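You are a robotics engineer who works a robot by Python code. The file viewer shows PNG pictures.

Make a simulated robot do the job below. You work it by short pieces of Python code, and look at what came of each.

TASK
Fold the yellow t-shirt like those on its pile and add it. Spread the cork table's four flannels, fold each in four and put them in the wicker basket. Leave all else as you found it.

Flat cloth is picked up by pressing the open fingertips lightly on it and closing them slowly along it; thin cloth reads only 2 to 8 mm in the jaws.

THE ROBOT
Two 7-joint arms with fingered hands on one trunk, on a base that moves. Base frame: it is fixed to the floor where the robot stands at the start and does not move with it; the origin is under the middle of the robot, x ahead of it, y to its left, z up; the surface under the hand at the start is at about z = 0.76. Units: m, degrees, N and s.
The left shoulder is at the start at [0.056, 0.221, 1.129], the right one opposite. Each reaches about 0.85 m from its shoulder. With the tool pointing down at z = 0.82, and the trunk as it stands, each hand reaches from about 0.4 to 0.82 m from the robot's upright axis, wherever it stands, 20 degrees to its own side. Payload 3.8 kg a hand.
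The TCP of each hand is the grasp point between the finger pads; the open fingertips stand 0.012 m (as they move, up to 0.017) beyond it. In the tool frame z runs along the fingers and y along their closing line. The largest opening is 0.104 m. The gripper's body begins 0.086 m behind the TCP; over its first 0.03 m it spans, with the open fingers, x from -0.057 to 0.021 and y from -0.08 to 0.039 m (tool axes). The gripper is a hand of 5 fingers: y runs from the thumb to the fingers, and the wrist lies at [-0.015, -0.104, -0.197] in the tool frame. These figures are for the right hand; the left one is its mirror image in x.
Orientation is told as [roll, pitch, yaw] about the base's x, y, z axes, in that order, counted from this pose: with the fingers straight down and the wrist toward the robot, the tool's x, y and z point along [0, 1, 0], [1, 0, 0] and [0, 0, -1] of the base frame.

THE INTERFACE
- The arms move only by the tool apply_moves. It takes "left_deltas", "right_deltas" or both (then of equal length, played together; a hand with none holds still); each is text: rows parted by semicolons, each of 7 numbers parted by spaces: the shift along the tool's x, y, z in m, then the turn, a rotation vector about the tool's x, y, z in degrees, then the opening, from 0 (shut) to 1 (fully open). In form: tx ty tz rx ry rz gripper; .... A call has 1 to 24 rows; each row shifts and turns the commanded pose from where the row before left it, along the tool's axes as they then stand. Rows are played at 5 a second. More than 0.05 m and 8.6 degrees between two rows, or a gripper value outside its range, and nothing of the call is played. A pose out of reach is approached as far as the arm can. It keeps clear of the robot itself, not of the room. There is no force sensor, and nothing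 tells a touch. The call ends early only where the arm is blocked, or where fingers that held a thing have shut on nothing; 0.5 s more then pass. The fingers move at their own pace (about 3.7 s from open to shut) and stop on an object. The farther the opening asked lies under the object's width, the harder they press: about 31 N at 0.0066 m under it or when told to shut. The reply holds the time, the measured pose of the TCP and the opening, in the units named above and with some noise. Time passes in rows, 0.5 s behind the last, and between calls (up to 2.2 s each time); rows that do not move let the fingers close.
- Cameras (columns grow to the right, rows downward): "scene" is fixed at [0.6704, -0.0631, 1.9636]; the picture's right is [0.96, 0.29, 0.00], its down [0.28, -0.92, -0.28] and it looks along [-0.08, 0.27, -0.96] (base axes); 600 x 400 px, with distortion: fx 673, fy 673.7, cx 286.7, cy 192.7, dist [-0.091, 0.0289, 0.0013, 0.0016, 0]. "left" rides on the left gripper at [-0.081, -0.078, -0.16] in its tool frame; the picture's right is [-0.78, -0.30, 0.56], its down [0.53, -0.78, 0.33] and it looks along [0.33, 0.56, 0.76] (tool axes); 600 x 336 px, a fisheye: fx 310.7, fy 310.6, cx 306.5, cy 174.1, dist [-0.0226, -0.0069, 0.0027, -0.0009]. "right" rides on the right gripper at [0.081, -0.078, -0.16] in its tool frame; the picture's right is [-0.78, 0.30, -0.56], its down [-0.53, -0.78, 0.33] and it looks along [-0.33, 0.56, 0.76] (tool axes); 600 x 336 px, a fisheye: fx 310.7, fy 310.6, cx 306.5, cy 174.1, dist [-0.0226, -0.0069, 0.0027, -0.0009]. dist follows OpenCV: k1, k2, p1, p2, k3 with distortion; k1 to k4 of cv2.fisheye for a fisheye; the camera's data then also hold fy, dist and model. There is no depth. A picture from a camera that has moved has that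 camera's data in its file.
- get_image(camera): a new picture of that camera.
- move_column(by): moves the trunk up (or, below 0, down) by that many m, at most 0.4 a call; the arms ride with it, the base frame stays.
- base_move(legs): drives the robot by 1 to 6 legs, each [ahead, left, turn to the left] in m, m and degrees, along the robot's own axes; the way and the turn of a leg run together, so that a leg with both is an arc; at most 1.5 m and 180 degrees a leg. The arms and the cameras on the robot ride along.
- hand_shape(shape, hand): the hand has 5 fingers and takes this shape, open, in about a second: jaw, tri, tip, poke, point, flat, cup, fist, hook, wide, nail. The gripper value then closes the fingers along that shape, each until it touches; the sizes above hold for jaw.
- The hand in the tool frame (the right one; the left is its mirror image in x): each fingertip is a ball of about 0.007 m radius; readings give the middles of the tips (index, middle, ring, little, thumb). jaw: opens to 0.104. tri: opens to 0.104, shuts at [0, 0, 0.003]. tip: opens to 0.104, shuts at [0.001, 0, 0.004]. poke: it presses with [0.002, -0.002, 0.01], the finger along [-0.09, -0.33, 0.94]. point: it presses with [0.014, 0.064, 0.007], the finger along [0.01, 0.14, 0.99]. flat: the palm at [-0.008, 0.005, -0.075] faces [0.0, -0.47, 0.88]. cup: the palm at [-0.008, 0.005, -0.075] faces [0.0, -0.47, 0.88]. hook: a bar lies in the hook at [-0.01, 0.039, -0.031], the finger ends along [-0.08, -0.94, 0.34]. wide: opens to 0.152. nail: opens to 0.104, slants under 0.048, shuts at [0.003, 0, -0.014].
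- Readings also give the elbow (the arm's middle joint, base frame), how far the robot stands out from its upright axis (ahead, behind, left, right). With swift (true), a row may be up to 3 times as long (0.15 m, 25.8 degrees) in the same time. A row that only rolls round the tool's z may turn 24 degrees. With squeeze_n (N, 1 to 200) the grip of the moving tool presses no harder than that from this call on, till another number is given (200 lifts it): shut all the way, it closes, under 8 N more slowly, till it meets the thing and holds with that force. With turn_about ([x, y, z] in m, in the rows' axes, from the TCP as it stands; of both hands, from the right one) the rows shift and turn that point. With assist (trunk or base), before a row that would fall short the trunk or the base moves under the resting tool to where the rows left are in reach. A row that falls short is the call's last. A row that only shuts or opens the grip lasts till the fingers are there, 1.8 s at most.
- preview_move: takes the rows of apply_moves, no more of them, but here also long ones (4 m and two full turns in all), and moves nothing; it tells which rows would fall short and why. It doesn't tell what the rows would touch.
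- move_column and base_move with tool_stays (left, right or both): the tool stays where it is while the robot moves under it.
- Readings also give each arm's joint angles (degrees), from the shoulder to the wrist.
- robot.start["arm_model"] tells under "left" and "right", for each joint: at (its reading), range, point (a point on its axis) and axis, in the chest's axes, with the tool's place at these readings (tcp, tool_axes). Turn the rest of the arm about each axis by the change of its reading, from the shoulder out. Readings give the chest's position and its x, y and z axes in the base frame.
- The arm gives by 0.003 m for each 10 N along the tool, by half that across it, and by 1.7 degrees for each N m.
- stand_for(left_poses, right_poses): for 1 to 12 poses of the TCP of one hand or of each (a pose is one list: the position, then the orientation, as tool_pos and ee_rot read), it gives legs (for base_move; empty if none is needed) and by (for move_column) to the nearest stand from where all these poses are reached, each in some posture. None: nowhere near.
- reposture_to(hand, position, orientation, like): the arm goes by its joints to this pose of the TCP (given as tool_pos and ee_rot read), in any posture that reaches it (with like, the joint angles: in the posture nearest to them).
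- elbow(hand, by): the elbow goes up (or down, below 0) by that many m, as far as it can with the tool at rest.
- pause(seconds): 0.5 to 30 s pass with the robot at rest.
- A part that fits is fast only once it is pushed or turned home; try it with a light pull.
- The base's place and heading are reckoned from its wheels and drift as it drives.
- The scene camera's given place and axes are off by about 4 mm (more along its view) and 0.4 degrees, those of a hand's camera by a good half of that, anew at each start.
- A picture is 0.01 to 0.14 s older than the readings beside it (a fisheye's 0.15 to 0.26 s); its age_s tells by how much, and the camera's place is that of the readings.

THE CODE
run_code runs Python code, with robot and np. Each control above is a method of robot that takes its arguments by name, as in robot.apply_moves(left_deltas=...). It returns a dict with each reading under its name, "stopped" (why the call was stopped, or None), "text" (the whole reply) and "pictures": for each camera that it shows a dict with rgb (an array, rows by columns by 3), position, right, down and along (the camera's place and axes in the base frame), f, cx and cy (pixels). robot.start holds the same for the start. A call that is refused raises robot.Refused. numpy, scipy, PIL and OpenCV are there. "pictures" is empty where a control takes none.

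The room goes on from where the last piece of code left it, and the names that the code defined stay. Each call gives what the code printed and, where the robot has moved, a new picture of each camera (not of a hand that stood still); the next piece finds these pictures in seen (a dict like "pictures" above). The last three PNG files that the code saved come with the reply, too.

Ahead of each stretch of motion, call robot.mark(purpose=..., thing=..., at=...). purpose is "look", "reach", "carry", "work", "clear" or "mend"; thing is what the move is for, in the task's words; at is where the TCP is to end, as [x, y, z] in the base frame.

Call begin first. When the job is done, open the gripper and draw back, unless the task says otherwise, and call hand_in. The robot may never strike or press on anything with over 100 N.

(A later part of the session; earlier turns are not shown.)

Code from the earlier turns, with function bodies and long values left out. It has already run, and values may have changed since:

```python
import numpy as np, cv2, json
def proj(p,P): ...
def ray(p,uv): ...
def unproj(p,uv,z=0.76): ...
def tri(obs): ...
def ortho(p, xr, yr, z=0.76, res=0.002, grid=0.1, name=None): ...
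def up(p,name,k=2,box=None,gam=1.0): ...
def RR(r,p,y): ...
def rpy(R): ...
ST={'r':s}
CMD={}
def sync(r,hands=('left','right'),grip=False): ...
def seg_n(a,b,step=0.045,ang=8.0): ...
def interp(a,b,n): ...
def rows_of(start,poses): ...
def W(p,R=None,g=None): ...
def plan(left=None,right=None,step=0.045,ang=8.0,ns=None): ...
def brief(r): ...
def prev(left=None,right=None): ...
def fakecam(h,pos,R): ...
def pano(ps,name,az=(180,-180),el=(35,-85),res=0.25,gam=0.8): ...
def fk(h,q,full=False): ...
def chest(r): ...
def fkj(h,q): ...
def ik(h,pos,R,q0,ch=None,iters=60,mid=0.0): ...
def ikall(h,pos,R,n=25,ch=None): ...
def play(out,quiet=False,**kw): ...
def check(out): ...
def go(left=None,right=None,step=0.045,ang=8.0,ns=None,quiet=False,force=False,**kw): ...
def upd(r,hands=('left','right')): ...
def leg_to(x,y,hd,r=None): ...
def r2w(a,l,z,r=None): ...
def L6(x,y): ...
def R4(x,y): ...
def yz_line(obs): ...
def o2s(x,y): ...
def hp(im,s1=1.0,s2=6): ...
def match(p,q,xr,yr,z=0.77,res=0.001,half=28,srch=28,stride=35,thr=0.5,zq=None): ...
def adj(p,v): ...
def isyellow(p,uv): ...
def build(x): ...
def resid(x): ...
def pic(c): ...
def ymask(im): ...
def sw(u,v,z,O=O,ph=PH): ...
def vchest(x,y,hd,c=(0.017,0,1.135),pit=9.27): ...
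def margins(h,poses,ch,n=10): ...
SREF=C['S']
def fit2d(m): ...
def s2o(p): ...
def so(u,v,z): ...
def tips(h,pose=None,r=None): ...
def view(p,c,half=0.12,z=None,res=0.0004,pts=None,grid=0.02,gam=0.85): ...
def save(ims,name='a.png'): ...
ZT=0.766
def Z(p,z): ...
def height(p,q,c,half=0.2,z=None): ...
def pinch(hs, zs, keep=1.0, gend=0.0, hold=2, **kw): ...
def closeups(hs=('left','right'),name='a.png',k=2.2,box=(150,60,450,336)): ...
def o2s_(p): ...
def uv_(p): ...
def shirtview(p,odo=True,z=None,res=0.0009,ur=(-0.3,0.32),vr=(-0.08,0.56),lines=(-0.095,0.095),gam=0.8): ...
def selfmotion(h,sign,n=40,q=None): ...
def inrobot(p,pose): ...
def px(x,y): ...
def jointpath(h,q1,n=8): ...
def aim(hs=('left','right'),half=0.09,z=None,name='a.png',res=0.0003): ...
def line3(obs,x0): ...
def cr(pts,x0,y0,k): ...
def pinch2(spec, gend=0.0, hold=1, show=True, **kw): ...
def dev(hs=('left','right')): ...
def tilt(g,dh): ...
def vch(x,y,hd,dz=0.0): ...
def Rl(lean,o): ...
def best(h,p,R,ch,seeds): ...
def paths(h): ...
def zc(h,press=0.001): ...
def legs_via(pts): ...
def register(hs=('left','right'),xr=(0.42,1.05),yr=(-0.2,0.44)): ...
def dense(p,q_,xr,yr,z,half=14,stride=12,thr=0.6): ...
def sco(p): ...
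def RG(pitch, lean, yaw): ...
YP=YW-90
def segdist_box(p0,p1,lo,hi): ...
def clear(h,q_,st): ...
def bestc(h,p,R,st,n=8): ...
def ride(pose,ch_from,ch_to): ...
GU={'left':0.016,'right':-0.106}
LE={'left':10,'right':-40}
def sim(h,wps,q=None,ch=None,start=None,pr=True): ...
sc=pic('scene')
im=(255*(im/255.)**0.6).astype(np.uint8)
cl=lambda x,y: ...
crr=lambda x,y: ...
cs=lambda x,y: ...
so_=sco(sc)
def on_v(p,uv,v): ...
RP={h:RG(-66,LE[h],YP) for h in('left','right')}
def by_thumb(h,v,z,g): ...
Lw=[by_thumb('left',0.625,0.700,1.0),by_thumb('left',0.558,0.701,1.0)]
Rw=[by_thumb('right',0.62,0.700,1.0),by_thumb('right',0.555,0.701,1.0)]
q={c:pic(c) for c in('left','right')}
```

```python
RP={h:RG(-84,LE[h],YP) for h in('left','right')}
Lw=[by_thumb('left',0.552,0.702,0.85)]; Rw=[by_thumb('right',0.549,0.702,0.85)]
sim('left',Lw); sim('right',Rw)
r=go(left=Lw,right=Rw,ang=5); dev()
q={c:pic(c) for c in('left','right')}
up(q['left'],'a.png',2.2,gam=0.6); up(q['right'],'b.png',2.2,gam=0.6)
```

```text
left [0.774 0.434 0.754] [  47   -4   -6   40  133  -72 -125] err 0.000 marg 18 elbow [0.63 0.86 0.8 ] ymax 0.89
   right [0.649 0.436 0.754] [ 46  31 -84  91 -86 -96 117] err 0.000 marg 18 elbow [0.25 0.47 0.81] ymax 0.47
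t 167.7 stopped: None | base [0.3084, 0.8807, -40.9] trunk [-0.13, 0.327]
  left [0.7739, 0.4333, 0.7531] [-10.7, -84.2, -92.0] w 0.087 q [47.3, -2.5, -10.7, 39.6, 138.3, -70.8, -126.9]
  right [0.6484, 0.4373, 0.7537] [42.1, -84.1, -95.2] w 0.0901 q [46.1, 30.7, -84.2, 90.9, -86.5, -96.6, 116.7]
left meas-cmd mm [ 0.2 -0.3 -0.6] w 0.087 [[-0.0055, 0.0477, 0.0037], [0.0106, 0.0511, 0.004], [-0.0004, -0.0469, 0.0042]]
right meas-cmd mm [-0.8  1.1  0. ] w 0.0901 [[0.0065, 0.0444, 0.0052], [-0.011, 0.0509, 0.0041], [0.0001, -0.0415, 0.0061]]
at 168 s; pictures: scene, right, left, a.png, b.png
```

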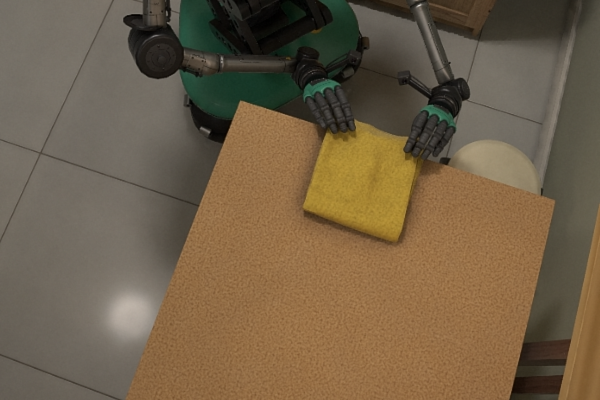

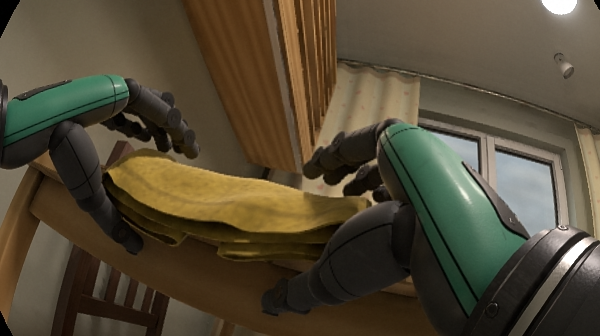

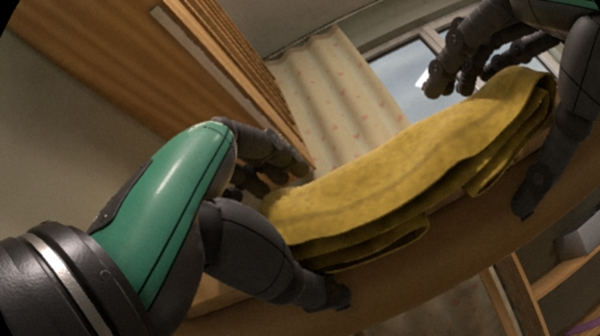

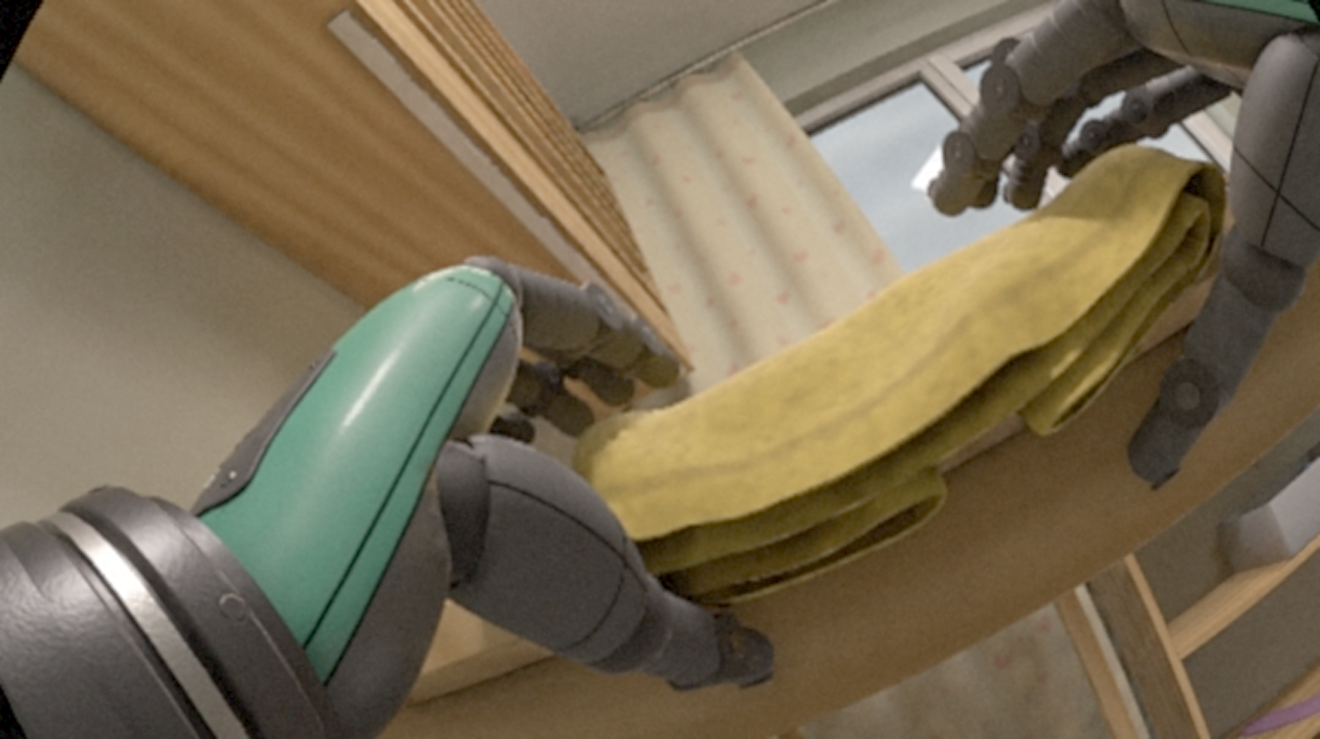

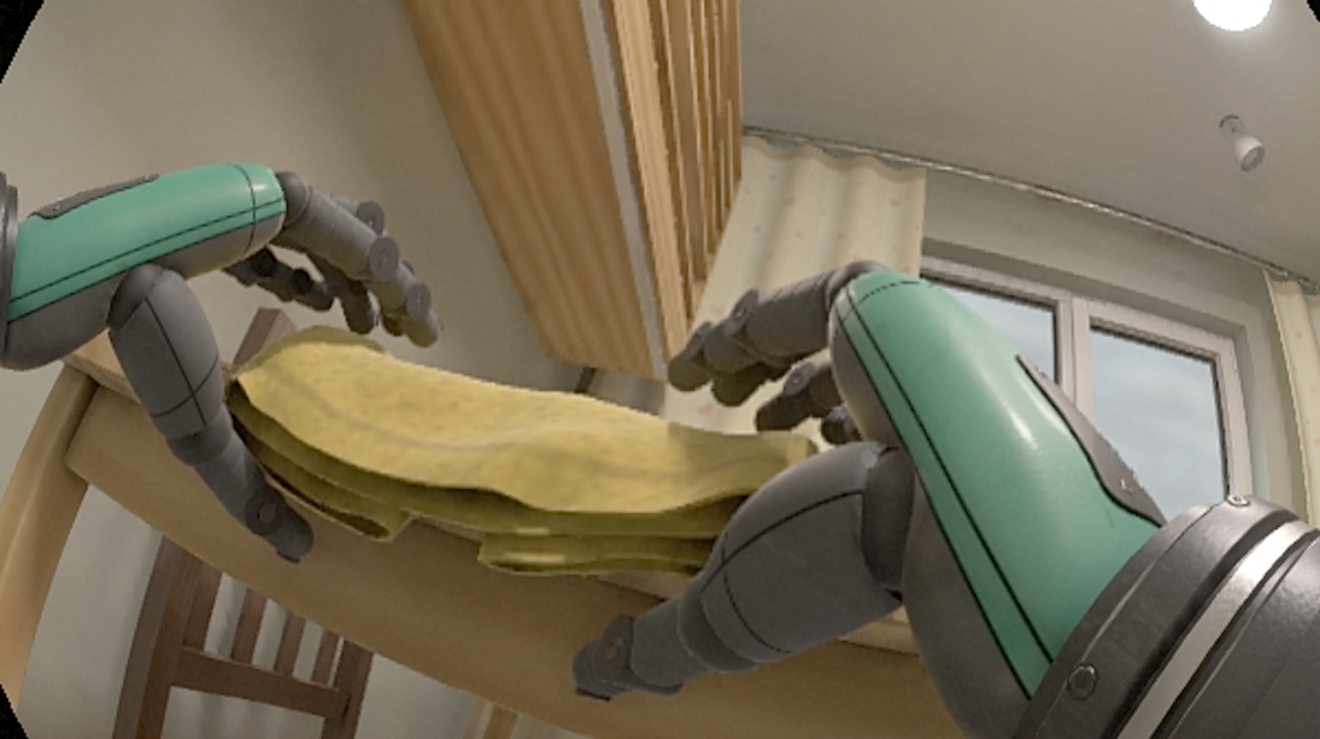

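```python
def avgpic(c,n=4):
    ps=[pic(c) for _ in range(n)]; p=dict(ps[0]); p['rgb']=np.mean([x['rgb'] for x in ps],0).astype(np.uint8); return p
q={c:avgpic(c) for c in('left','right')}
up(q['left'],'a.png',5,box=(280,60,580,320),gam=0.5); up(q['right'],'b.png',5,box=(90,140,380,320),gam=0.5)
for h in('left','right'): print(h,uv_(q[h]['position']).round(3),[uv_(t).round(3) for t in tips(h)[[0,4]]],proj(q[h],[so(-0.103,0.569,0.718),so(0.017,0.569,0.718)]).round())
```

```text
left [-0.037  0.728  0.691] [array([0.011, 0.542, 0.8  ]), array([0.016, 0.55 , 0.706])] [[513. 173.]
 [316. 279.]]
right [-0.148  0.728  0.695] [array([-0.101,  0.543,  0.798]), array([-0.105,  0.547,  0.712])] [[269. 275.]
 [115. 217.]]
at 168 s; pictures: a.png, b.png
```

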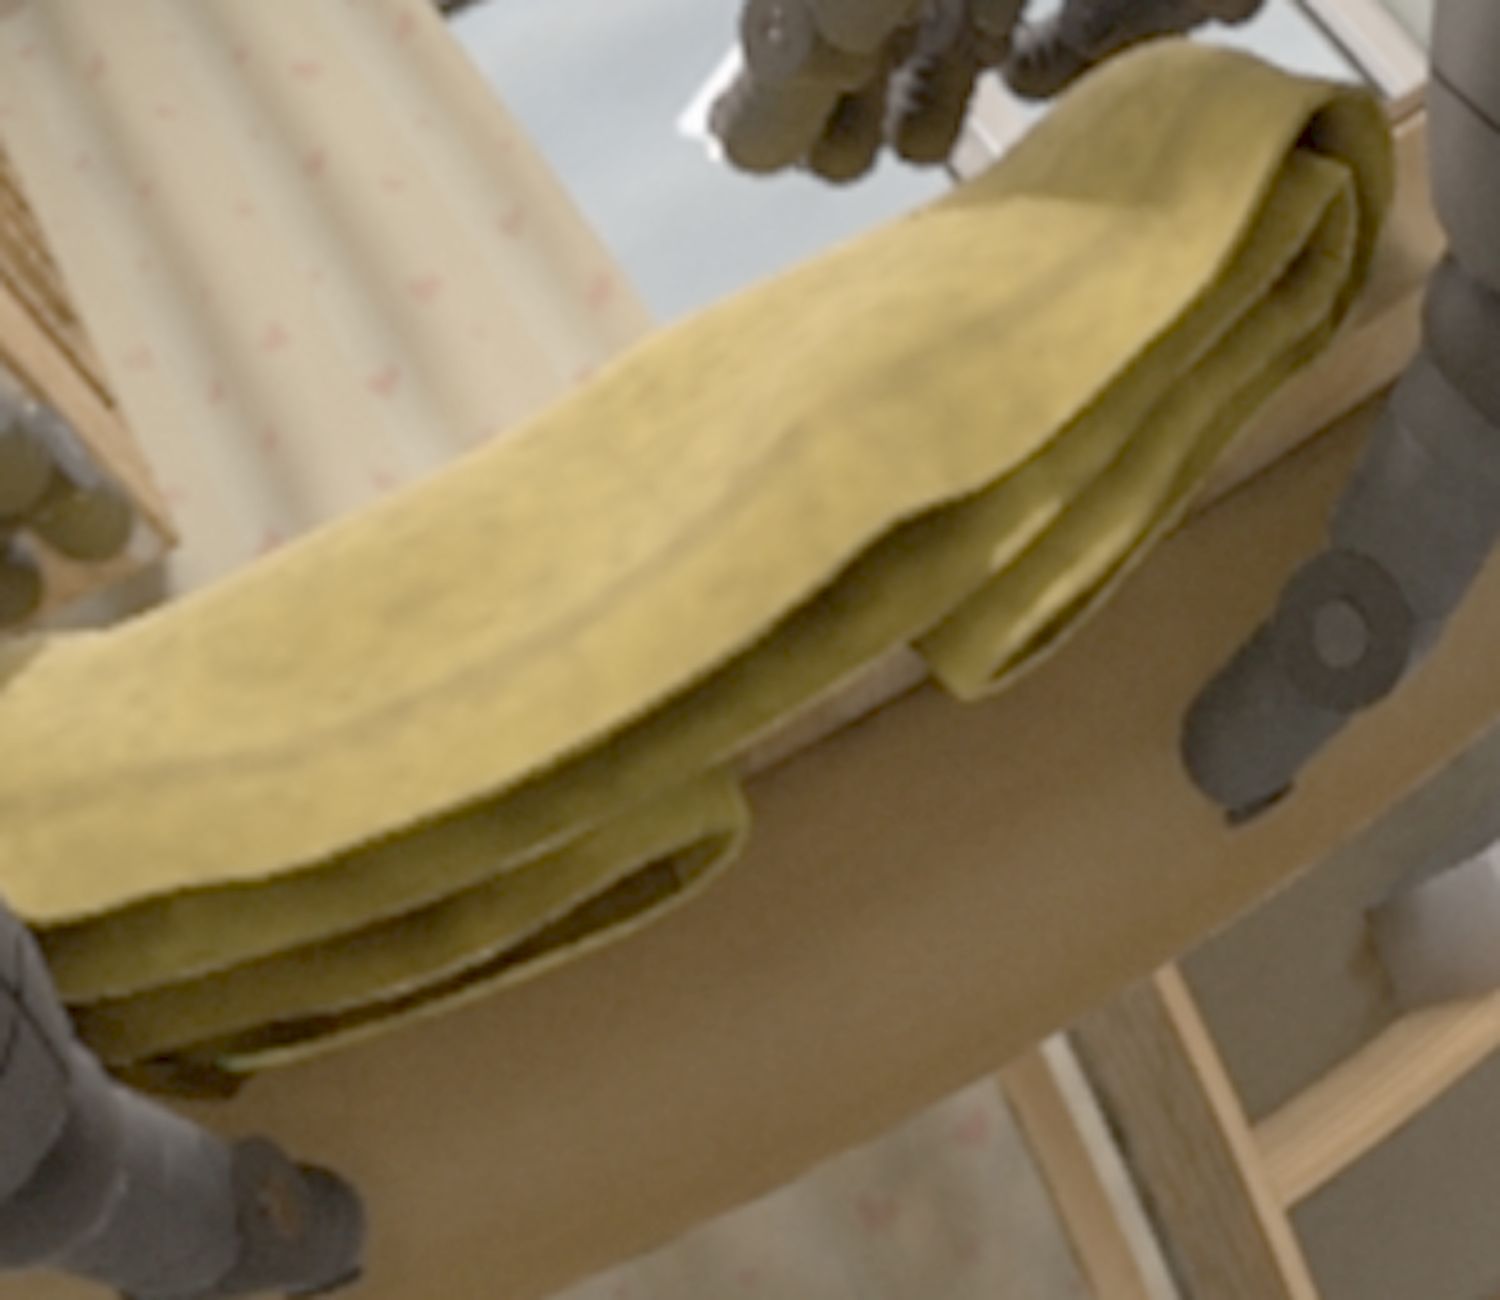

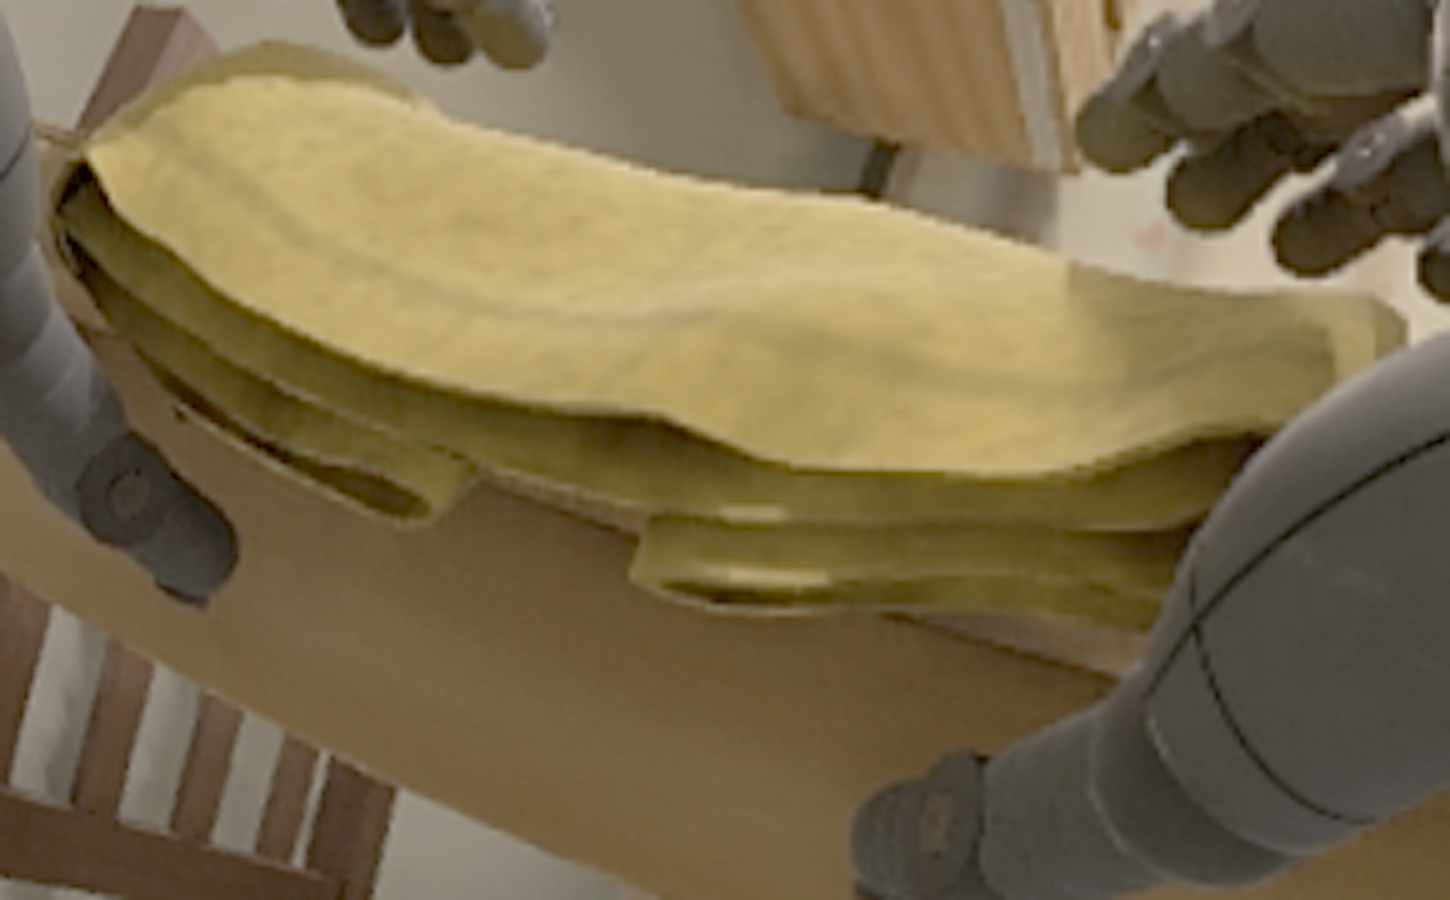

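```python
def thumbpath(h,e):
    return [by_thumb(h,e+0.003,0.717,0.72),by_thumb(h,e+0.011,0.727,0.62),by_thumb(h,e+0.012,0.750,0.38),by_thumb(h,e+0.013,0.770,0.16)]
def ramp(h,wps,ns):
    out=[];cur=CMD[h]
    for b,n in zip(wps,ns):
        tg=[b[j] if b[j] is not None else cur[j] for j in range(3)]
        for i,p in enumerate(interp(cur,tg,n)): p[2]=cur[2]+(tg[2]-cur[2])*(i+1)/n; out.append(p)
        cur=tg
    return out
out={'left':ramp('left',thumbpath('left',0.551),[3,2,5,5]),'right':ramp('right',thumbpath('right',0.547),[3,2,5,5])}
print(check(out)); r=play(out,squeeze_n=14); dev()
q={c:pic(c) for c in('left','right')}
up(q['left'],'a.png',2.2,gam=0.6); up(q['right'],'b.png',2.2,gam=0.6)
```

```text
True
t 172.0 stopped: None | base [0.3084, 0.8807, -40.9] trunk [-0.13, 0.327]
  left [0.7752, 0.4497, 0.7855] [-9.9, -84.0, -92.9] w 0.0187 q [40.8, 1.8, -13.6, 56.6, 139.4, -63.3, -120.0]
  right [0.6492, 0.4511, 0.7865] [41.7, -84.0, -94.7] w 0.0197 q [47.7, 32.2, -84.5, 98.4, -85.6, -96.6, 110.7]
left meas-cmd mm [ 0.7  0.3 -0.5] w 0.0187 [[-0.0057, 0.0112, 0.0016], [0.0109, 0.0133, 0.0031], [-0.001, -0.0099, 0.0015]]
right meas-cmd mm [-0.7  0.2  0.5] w 0.0197 [[0.0059, 0.0109, 0.0022], [-0.0108, 0.0134, 0.0031], [0.0004, -0.0087, -0.0003]]
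at 172 s; pictures: scene, right, left, a.png, b.png
```

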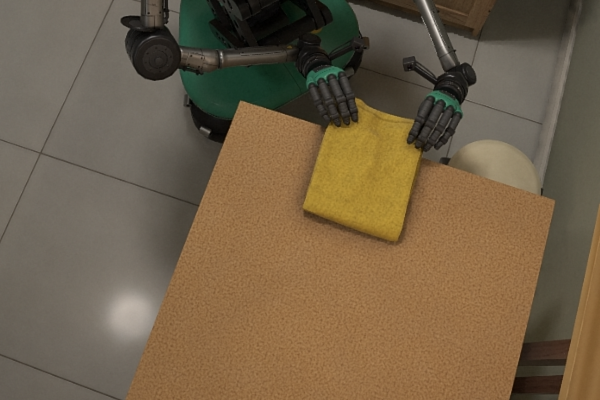

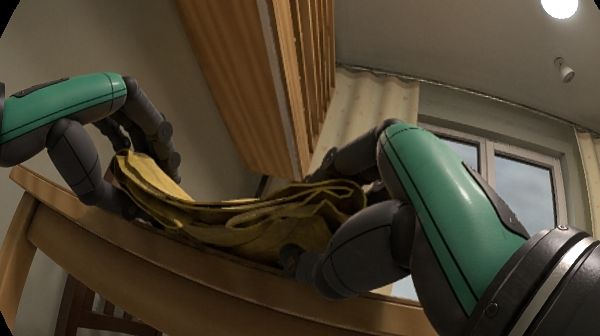

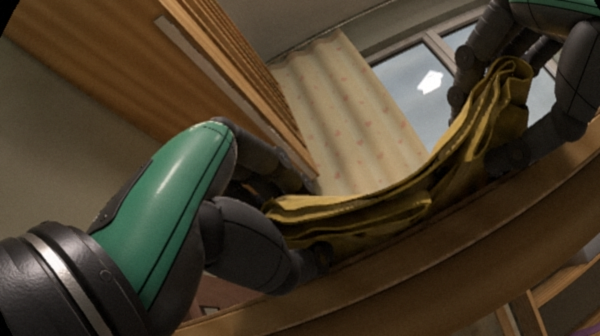

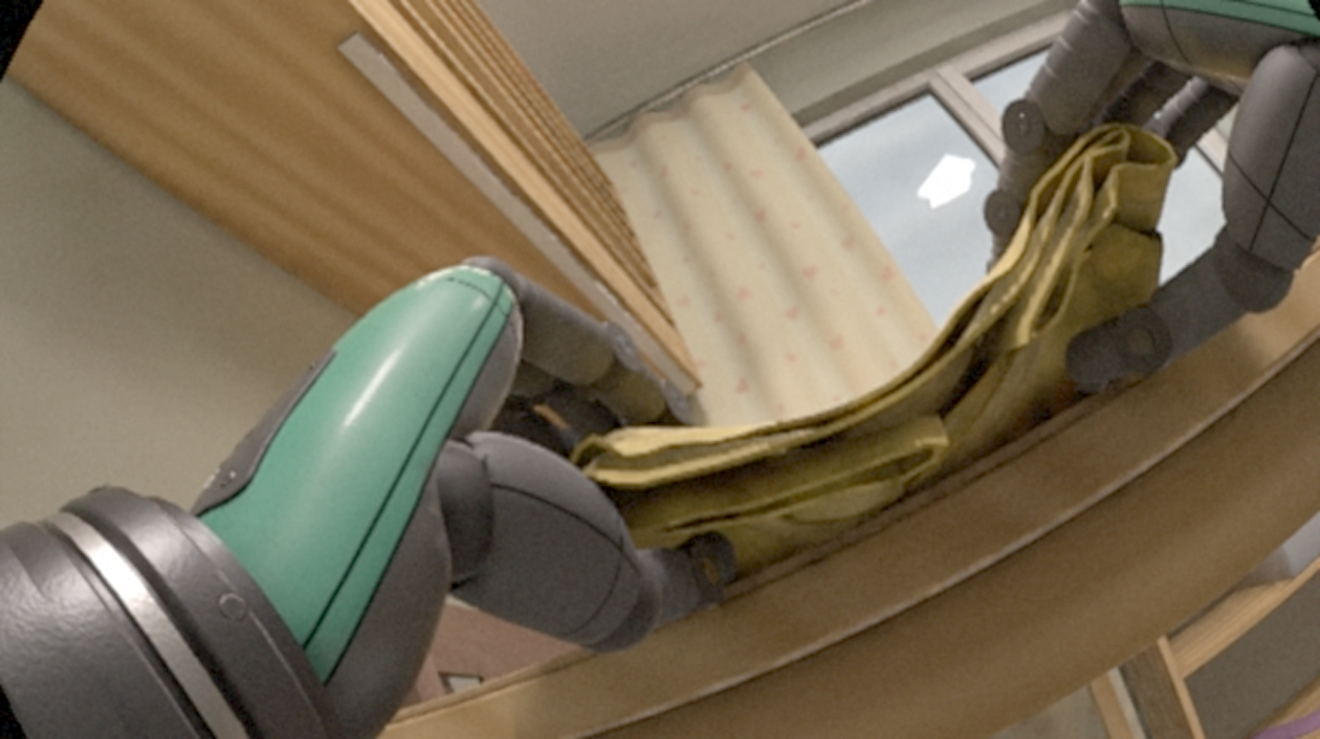

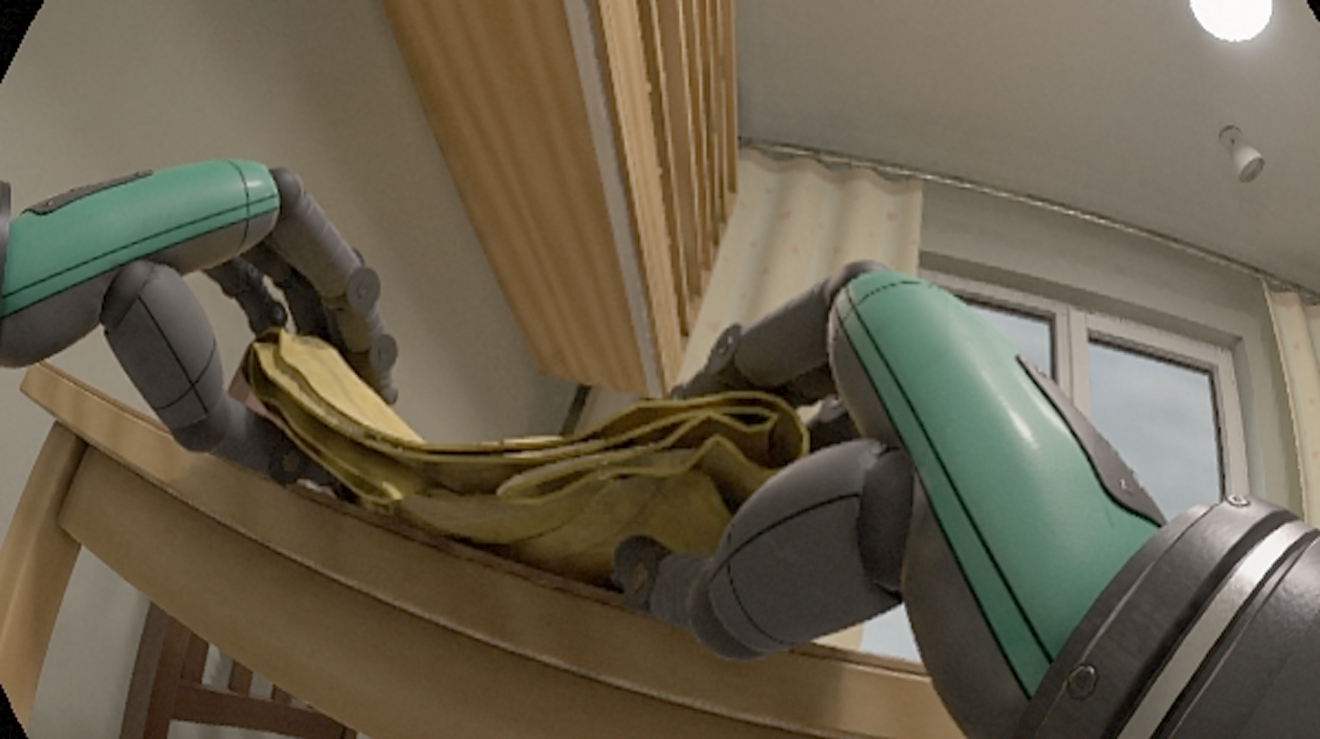

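```python
r=go(left=[W(None,None,0.0)],right=[W(None,None,0.0)],ns=[2],quiet=True); dev()
robot.mark(purpose="carry",thing="yellow t-shirt",at=[-0.195,-0.79,0.80])
def liftw(h):
    u=GU[h]+(0.002 if h=='left' else -0.002)
    return [W(so(u,0.553,0.84),RG(-70,LE[h],YP)),W(so(u,0.515,0.915),RG(-50,LE[h],YP)),W(so(u,0.47,0.975),RG(-35,LE[h],YP)),W(so(u,0.455,1.04),RG(-30,LE[h],YP))]
sim('left',liftw('left')); sim('right',liftw('right'))
r=go(left=liftw('left'),right=liftw('right'),step=0.02,ang=5); dev()
```

```text
left meas-cmd mm [ 0.7  0.2 -0.4] w 0.0071 [[-0.0057, 0.0099, 0.0042], [0.0101, 0.0091, 0.0027], [-0.0008, -0.0092, 0.0026]]
right meas-cmd mm [-0.7  1.   0.9] w 0.0068 [[0.0059, 0.0103, 0.0044], [-0.0108, 0.011, 0.0031], [0.0017, -0.0087, 0.0017]]
   left [0.775 0.437 0.84 ] [ 42  13 -24  78 129 -40 -95] err 0.000 marg 29 elbow [0.67 0.93 0.79] ymax 0.93
   left [0.773 0.399 0.915] [ 73  29 -55  84 110 -23 -43] err 0.000 marg 40 elbow [0.77 0.93 0.9 ] ymax 0.94
   left [0.771 0.354 0.975] [ 97  21 -70  69 102 -34 -18] err 0.000 marg 43 elbow [0.78 0.87 1.01] ymax 0.90
   left [0.77  0.339 1.04 ] [108  13 -70  57 104 -44 -16] err 0.000 marg 36 elbow [0.76 0.83 1.06] ymax 0.85
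   right [0.649 0.443 0.84 ] [ 48  36 -77 115 -72 -94 105] err 0.000 marg 20 elbow [0.24 0.45 0.83] ymax 0.46
   right [0.648 0.405 0.915] [ 52  39 -60 130 -43 -94  97] err 0.000 marg 14 elbow [0.24 0.43 0.85] ymax 0.44
   right [0.645 0.36  0.975] [ 57  38 -43 131 -16 -96  92] err 0.000 marg 12 elbow [0.25 0.42 0.87] ymax 0.42
   right [0.645 0.345 1.04 ] [  67   34  -35  128   -4 -101   84] err 0.000 marg 14 elbow [0.29 0.41 0.9 ] ymax 0.41
t 177.9 stopped: None | base [0.3083, 0.8807, -40.9] trunk [-0.13, 0.327]
  left [0.7699, 0.3385, 1.0391] [-10.1, -30.2, -92.9] w 0.0027 q [105.9, 12.5, -66.3, 56.8, 101.1, -45.6, -15.8]
  right [0.6436, 0.3458, 1.0404] [40.0, -30.1, -93.0] w 0.0058 q [67.0, 34.6, -35.1, 127.7, -3.5, -101.3, 84.8]
left meas-cmd mm [-0.5 -0.6 -0.9] w 0.0027 [[-0.0049, 0.0088, 0.0043], [0.0108, 0.0078, 0.0025], [-0.0002, -0.0107, 0.0028]]
right meas-cmd mm [-1.   0.4  0.4] w 0.0058 [[0.007, 0.0088, 0.0044], [-0.0111, 0.0087, 0.0033], [-0.0004, -0.0105, 0.0015]]
at 178 s; pictures: scene, right, left
```

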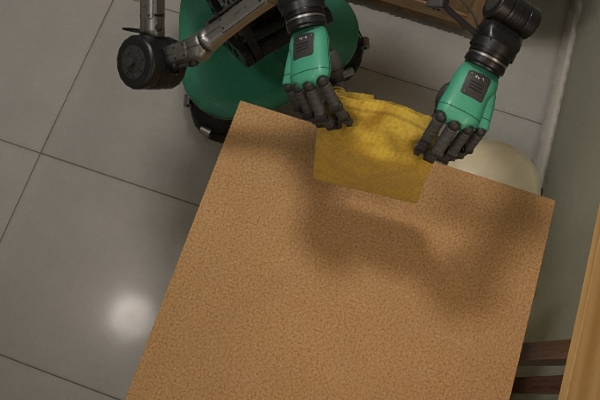

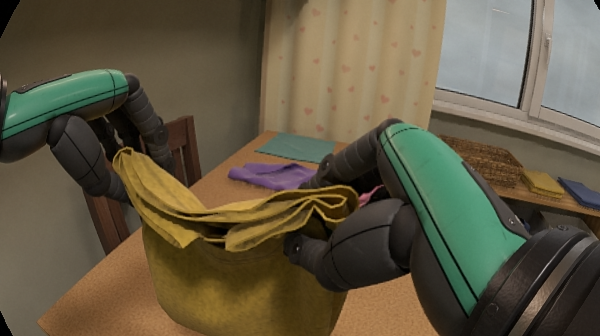

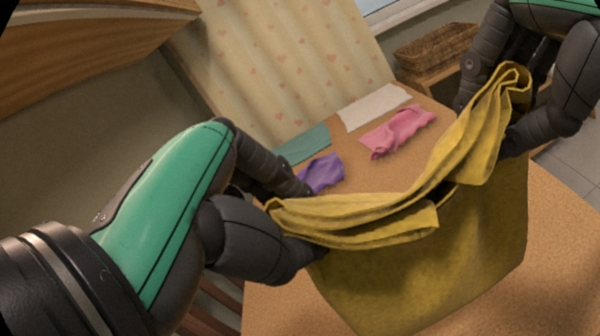

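```python
def pair_state():
    c_=(CMD['left'][0]+CMD['right'][0])/2; d=CMD['left'][0]-CMD['right'][0]; return c_,np.degrees(np.arctan2(d[1],d[0]))-90,np.linalg.norm(d)
def pairW(c_,yaw,pitch,sep,g=None,le=None):
    le=le or LE; a_=np.radians(yaw); l=np.array([-np.sin(a_),np.cos(a_),0])*sep/2
    return W(np.array(c_)+l,RG(pitch,le['left'],yaw),g),W(np.array(c_)-l,RG(pitch,le['right'],yaw),g)
def pairgo(lst,**kw):
    L_,R_=zip(*[pairW(*x) for x in lst]); return go(left=list(L_),right=list(R_),**kw)
c_,yw_,SEP=pair_state(); print(c_,yw_,SEP); H=ST['r']['robot x, y, heading'][2]
LE2={'left':18,'right':-30}
lst=[(r2w(0.62,-0.07,1.03),H-30,-32,SEP),(r2w(0.585,0.0,1.02),H-8,-32,SEP,None,LE2)]
L_,R_=zip(*[pairW(*x) for x in lst]); sim('left',L_); sim('right',R_)
r=pairgo(lst,step=0.025,ang=5); dev()
```

```text
[0.70752672 0.34228919 1.04      ] -92.86 0.126
   left [0.791 0.442 1.03 ] [112  40 -81  99  63 -39  44] err 0.000 marg 44 elbow [0.81 0.96 1.07] ymax 0.96
   left [0.798 0.539 1.02 ] [108  57 -78 123  43 -53  75] err 0.000 marg 20 elbow [0.81 1.04 1.05] ymax 1.04
   right [0.672 0.401 1.03 ] [ 60  39 -31 133  10 -83  80] err 0.000 marg 10 elbow [0.26 0.41 0.89] ymax 0.41
   right [0.703 0.456 1.02 ] [ 65  37 -35 130  23 -77  67] err 0.000 marg 11 elbow [0.27 0.4  0.9 ] ymax 0.41
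t 181.1 stopped: None | base [0.3084, 0.8807, -40.9] trunk [-0.13, 0.327]
  left [0.7977, 0.5382, 1.0194] [-17.9, -32.2, -48.9] w 0.0027 q [106.0, 56.3, -75.4, 123.2, 42.5, -53.9, 74.4]
  right [0.7019, 0.4564, 1.0204] [30.4, -32.1, -49.3] w 0.0058 q [64.3, 36.4, -33.9, 130.5, 22.6, -76.9, 67.1]
left meas-cmd mm [-0.2 -0.9 -0.6] w 0.0027 [[-0.0049, 0.0088, 0.0043], [0.0108, 0.0078, 0.0025], [-0.0002, -0.0107, 0.0028]]
right meas-cmd mm [-1.1  0.1  0.4] w 0.0058 [[0.007, 0.0088, 0.0044], [-0.0111, 0.0087, 0.0033], [0.0012, -0.0097, 0.0025]]
at 181 s; pictures: scene, right, left
```

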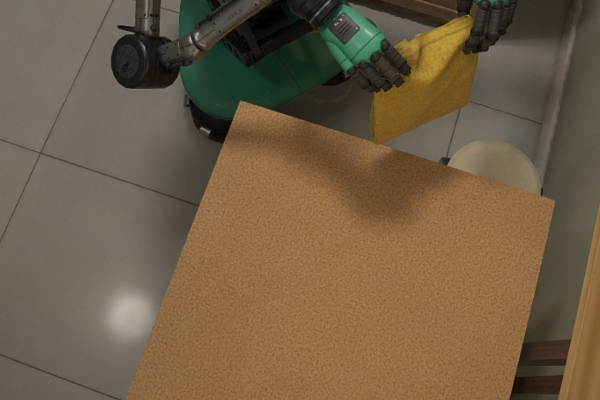

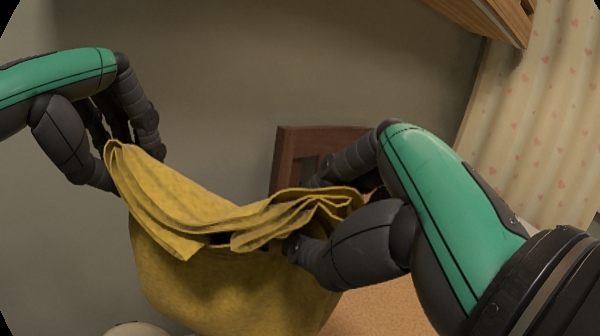

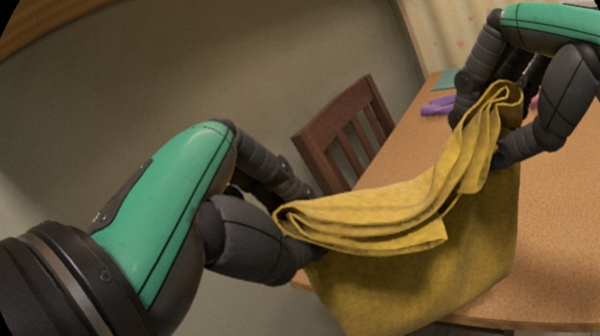

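```python
r=upd(robot.base_move(legs=legs_via([(0.02,0.72,-52),(-0.2,0.35,-82),(-0.27,0.03,-82)]))); dev()
q={c:pic(c) for c in('left','right')}
save([ortho(q[h],(-0.5,0.15),(-0.95,-0.45),z=0.762,res=0.0008,grid=0.05) for h in('left','right')])
```

```text
t 189.9 stopped: None | base [-0.2701, 0.0327, -81.6] trunk [-0.13, 0.327]
  left [-0.1241, -0.55, 1.02] [-17.9, -32.3, -89.9] w 0.0027 q [106.0, 56.2, -75.4, 123.1, 42.6, -53.9, 74.3]
  right [-0.2493, -0.5487, 1.0211] [30.1, -32.1, -89.8] w 0.0054 q [64.4, 36.4, -33.9, 130.4, 23.0, -76.9, 66.8]
left meas-cmd mm [0. 0. 0.] w 0.0027 [[-0.0049, 0.0088, 0.0043], [0.0108, 0.0078, 0.0025], [-0.0002, -0.0107, 0.0028]]
right meas-cmd mm [0. 0. 0.] w 0.0054 [[0.007, 0.0088, 0.0044], [-0.0111, 0.0087, 0.0033], [-0.0004, -0.0099, 0.001]]
at 190 s; pictures: scene, right, left, a.png
```

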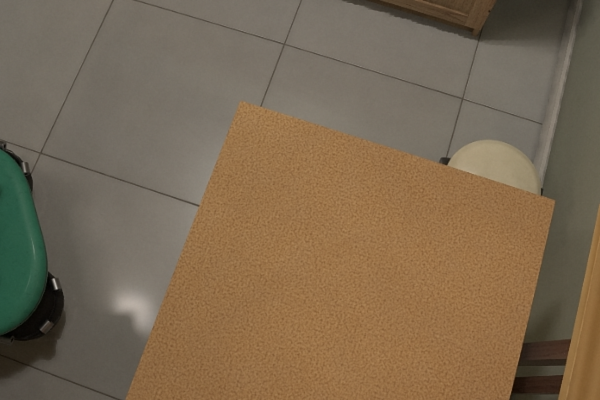

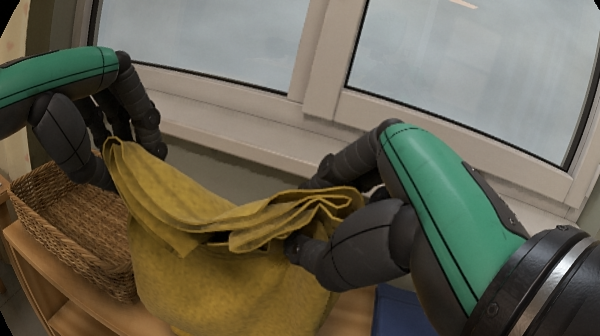

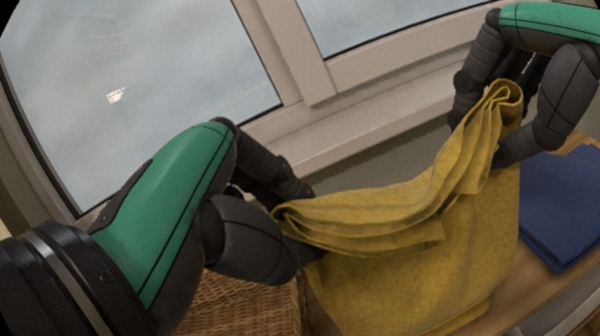

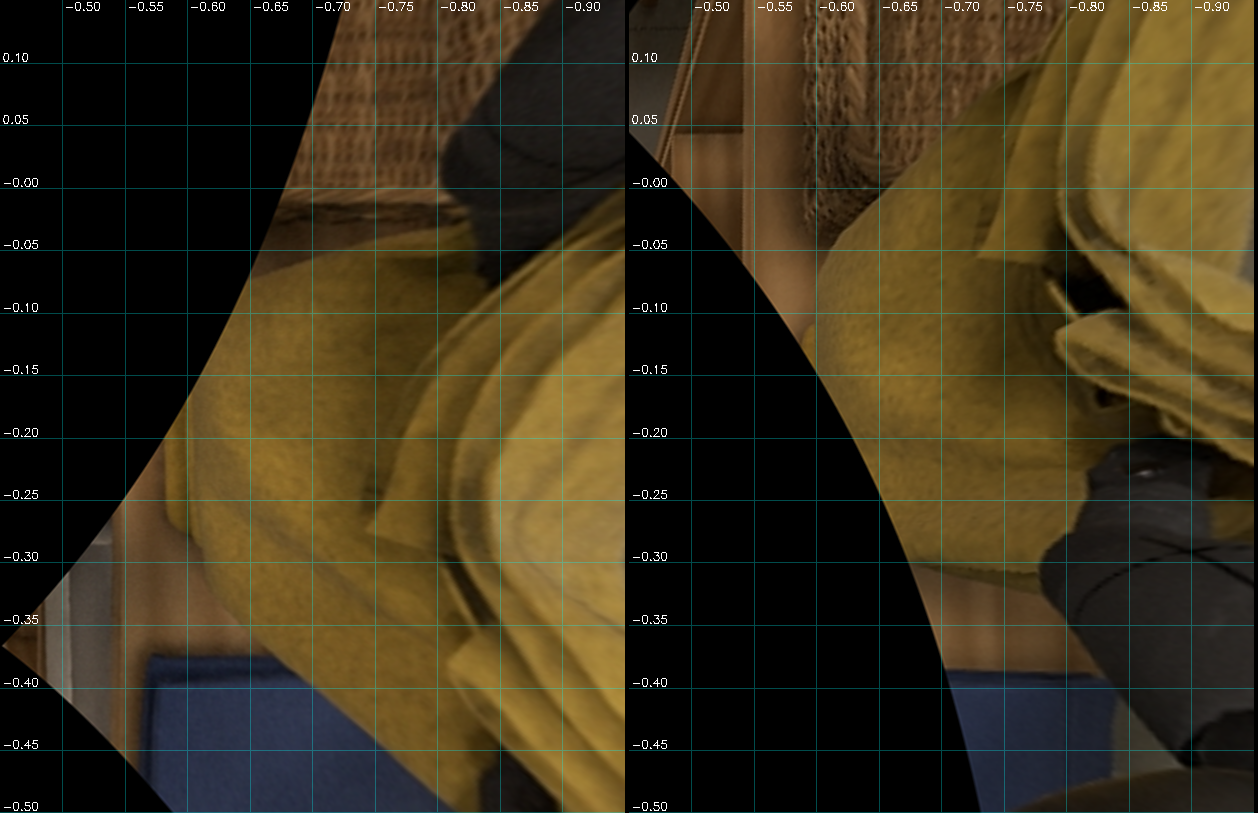

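```python
LE3={'left':10,'right':-36}; YL=-88.5
lst=[((-0.201,-0.575,0.975),YL,-30,SEP,None,LE3),((-0.201,-0.592,0.945),YL,-28,SEP,None,LE3),((-0.200,-0.635,0.925),YL,-28,SEP,None,LE3)]
rest=[((-0.199,-0.71,0.87),YL,-22,SEP,None,LE3),((-0.197,-0.778,0.805),YL,-18,SEP,None,LE3),((-0.197,-0.83,0.825),YL,-45,SEP,None,LE3)]
L_,R_=zip(*[pairW(*x) for x in lst+rest]); sim('left',L_); sim('right',R_)
```

```text
left [-0.138 -0.573  0.975] [105  47 -80 119  34 -63  77] err 0.000 marg 22 elbow [ 0.18 -0.22  1.04] ymax -0.20
   left [-0.138 -0.59   0.945] [103  45 -82 114  33 -61  77] err 0.000 marg 29 elbow [ 0.18 -0.22  1.03] ymax -0.22
   left [-0.137 -0.633  0.925] [101  40 -83 104  31 -55  75] err 0.000 marg 34 elbow [ 0.16 -0.24  1.02] ymax -0.23
   left [-0.136 -0.708  0.87 ] [100  28 -86  79  40 -45  65] err 0.000 marg 47 elbow [ 0.11 -0.28  1.01] ymax -0.25
   left [-0.134 -0.776  0.805] [ 97  10 -88  42  57 -32  44] err 0.000 marg 32 elbow [ 0.02 -0.31  0.99] ymax -0.29
   left [-0.134 -0.828  0.825] [ 84   1 -63  30 -28 -10  93] err 0.000 marg 24 elbow [-0.02 -0.3   0.94] ymax -0.30
   right [-0.264 -0.577  0.975] [ 54  42 -30 126  28 -60  65] err 0.000 marg 15 elbow [-0.64 -0.27  0.88] ymax -0.27
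   right [-0.264 -0.594  0.945] [ 53  41 -31 121  28 -56  63] err 0.000 marg 22 elbow [-0.63 -0.27  0.87] ymax -0.27
   right [-0.263 -0.637  0.925] [ 55  38 -33 111  29 -50  59] err 0.000 marg 27 elbow [-0.62 -0.28  0.87] ymax -0.27
   right [-0.262 -0.712  0.87 ] [ 63  32 -38  88  38 -42  49] err 0.000 marg 39 elbow [-0.58 -0.31  0.88] ymax -0.29
   right [-0.26  -0.78   0.805] [ 71  22 -44  59  53 -32  31] err 0.000 marg 44 elbow [-0.53 -0.34  0.9 ] ymax -0.32
   right [-0.26  -0.832  0.825] [ 86  22 -83  41  74  13  29] err 0.000 marg 39 elbow [-0.52 -0.36  0.95] ymax -0.34
at 190 s; pictures: none, as the robot has not moved
```

```python
r=pairgo(lst,step=0.015,ang=4); dev()
q={c:pic(c) for c in('left','right')}
save([ortho(q[h],(-0.42,0.02),(-0.9,-0.48),z=0.768,res=0.0007,grid=0.05) for h in('left','right')])
```

```text
t 193.9 stopped: None | base [-0.2701, 0.0328, -81.6] trunk [-0.13, 0.327]
  left [-0.1371, -0.6338, 0.9247] [-10.1, -28.1, -88.2] w 0.0027 q [100.2, 40.2, -82.3, 104.3, 30.7, -55.4, 74.7]
  right [-0.2637, -0.6379, 0.9246] [35.9, -28.2, -88.2] w 0.0054 q [54.7, 37.7, -32.5, 111.3, 29.3, -49.8, 58.0]
left meas-cmd mm [-0.1 -0.4 -0.3] w 0.0027 [[-0.0049, 0.0088, 0.0043], [0.0108, 0.0078, 0.0025], [-0.0002, -0.0107, 0.0028]]
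right meas-cmd mm [-0.7 -1.3 -0.4] w 0.0054 [[0.007, 0.0088, 0.0044], [-0.0111, 0.0087, 0.0033], [-0.0001, -0.0098, 0.0026]]
at 194 s; pictures: scene, right, left, a.png
```

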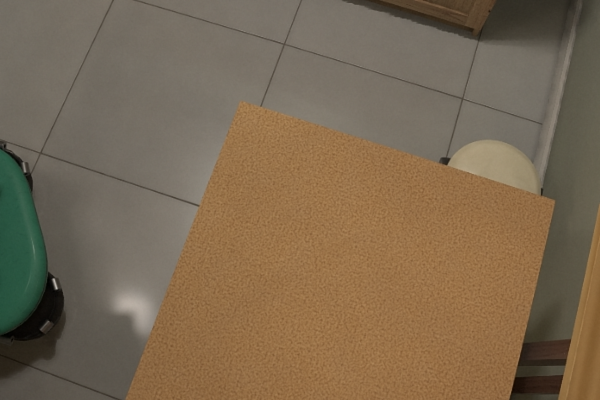

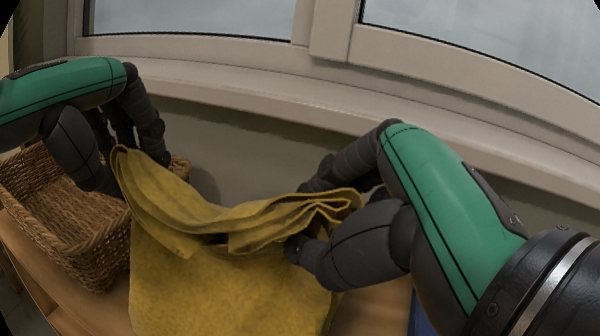

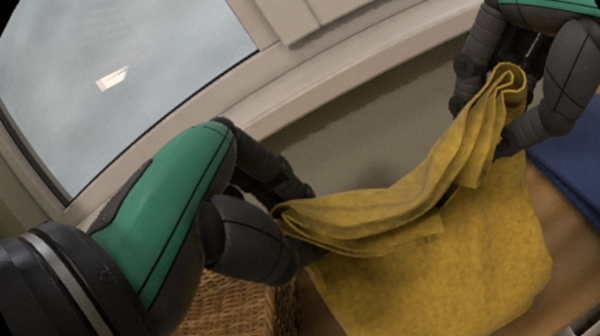

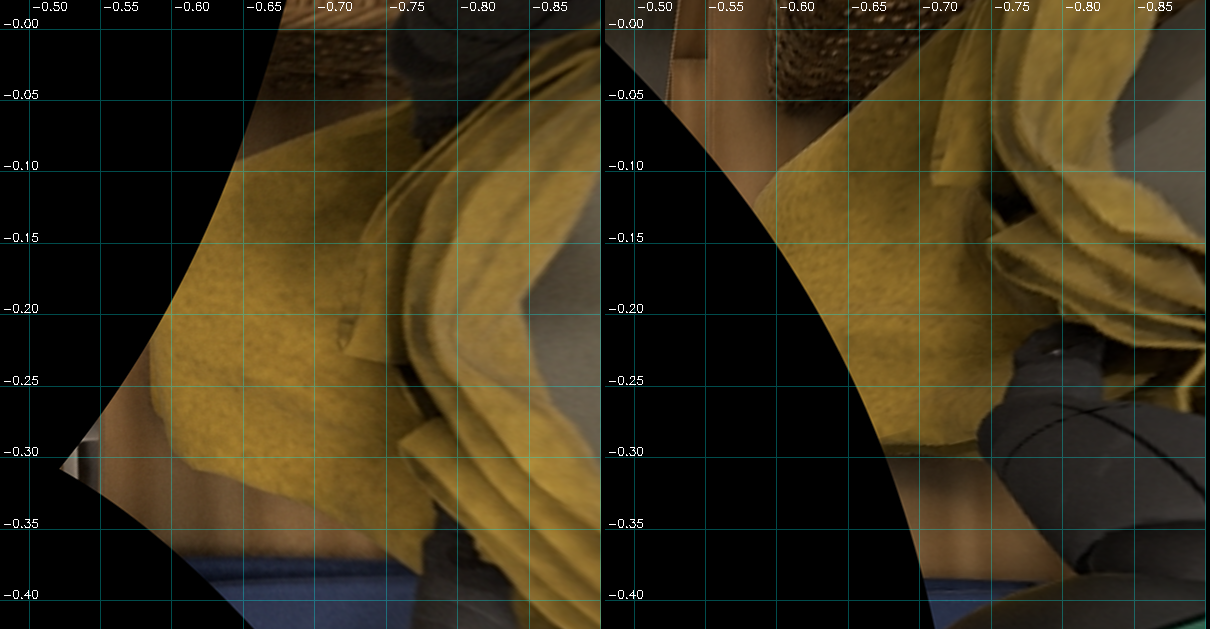

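```python
rest=[((-0.198,-0.705,0.885),YL,-24,SEP,None,LE3),((-0.196,-0.755,0.84),YL,-20,SEP,None,LE3),((-0.195,-0.778,0.803),YL,-18,SEP,None,LE3)]
r=pairgo(rest,step=0.018,ang=4); dev()
q={c:pic(c) for c in('left','right')}
up(q['left'],'a.png',2.2,gam=0.7); up(q['right'],'b.png',2.2,gam=0.7)
```

```text
t 197.0 stopped: None | base [-0.2701, 0.0328, -81.6] trunk [-0.13, 0.327]
  left [-0.1312, -0.7764, 0.8028] [-10.2, -18.0, -88.4] w 0.0031 q [96.2, 9.9, -86.6, 42.5, 56.3, -32.1, 43.4]
  right [-0.2583, -0.7802, 0.8039] [35.9, -18.0, -88.7] w 0.0054 q [71.0, 21.2, -42.4, 58.7, 51.6, -32.6, 31.2]
left meas-cmd mm [ 0.8 -0.  -0.2] w 0.0031 [[-0.0049, 0.0088, 0.0043], [0.0108, 0.0078, 0.0025], [-0.0002, -0.0107, 0.0028]]
right meas-cmd mm [-0.3 -0.6  0.9] w 0.0054 [[0.007, 0.0088, 0.0044], [-0.0111, 0.0087, 0.0033], [-0.0003, -0.0096, 0.0018]]
at 197 s; pictures: scene, right, left, a.png, b.png
```

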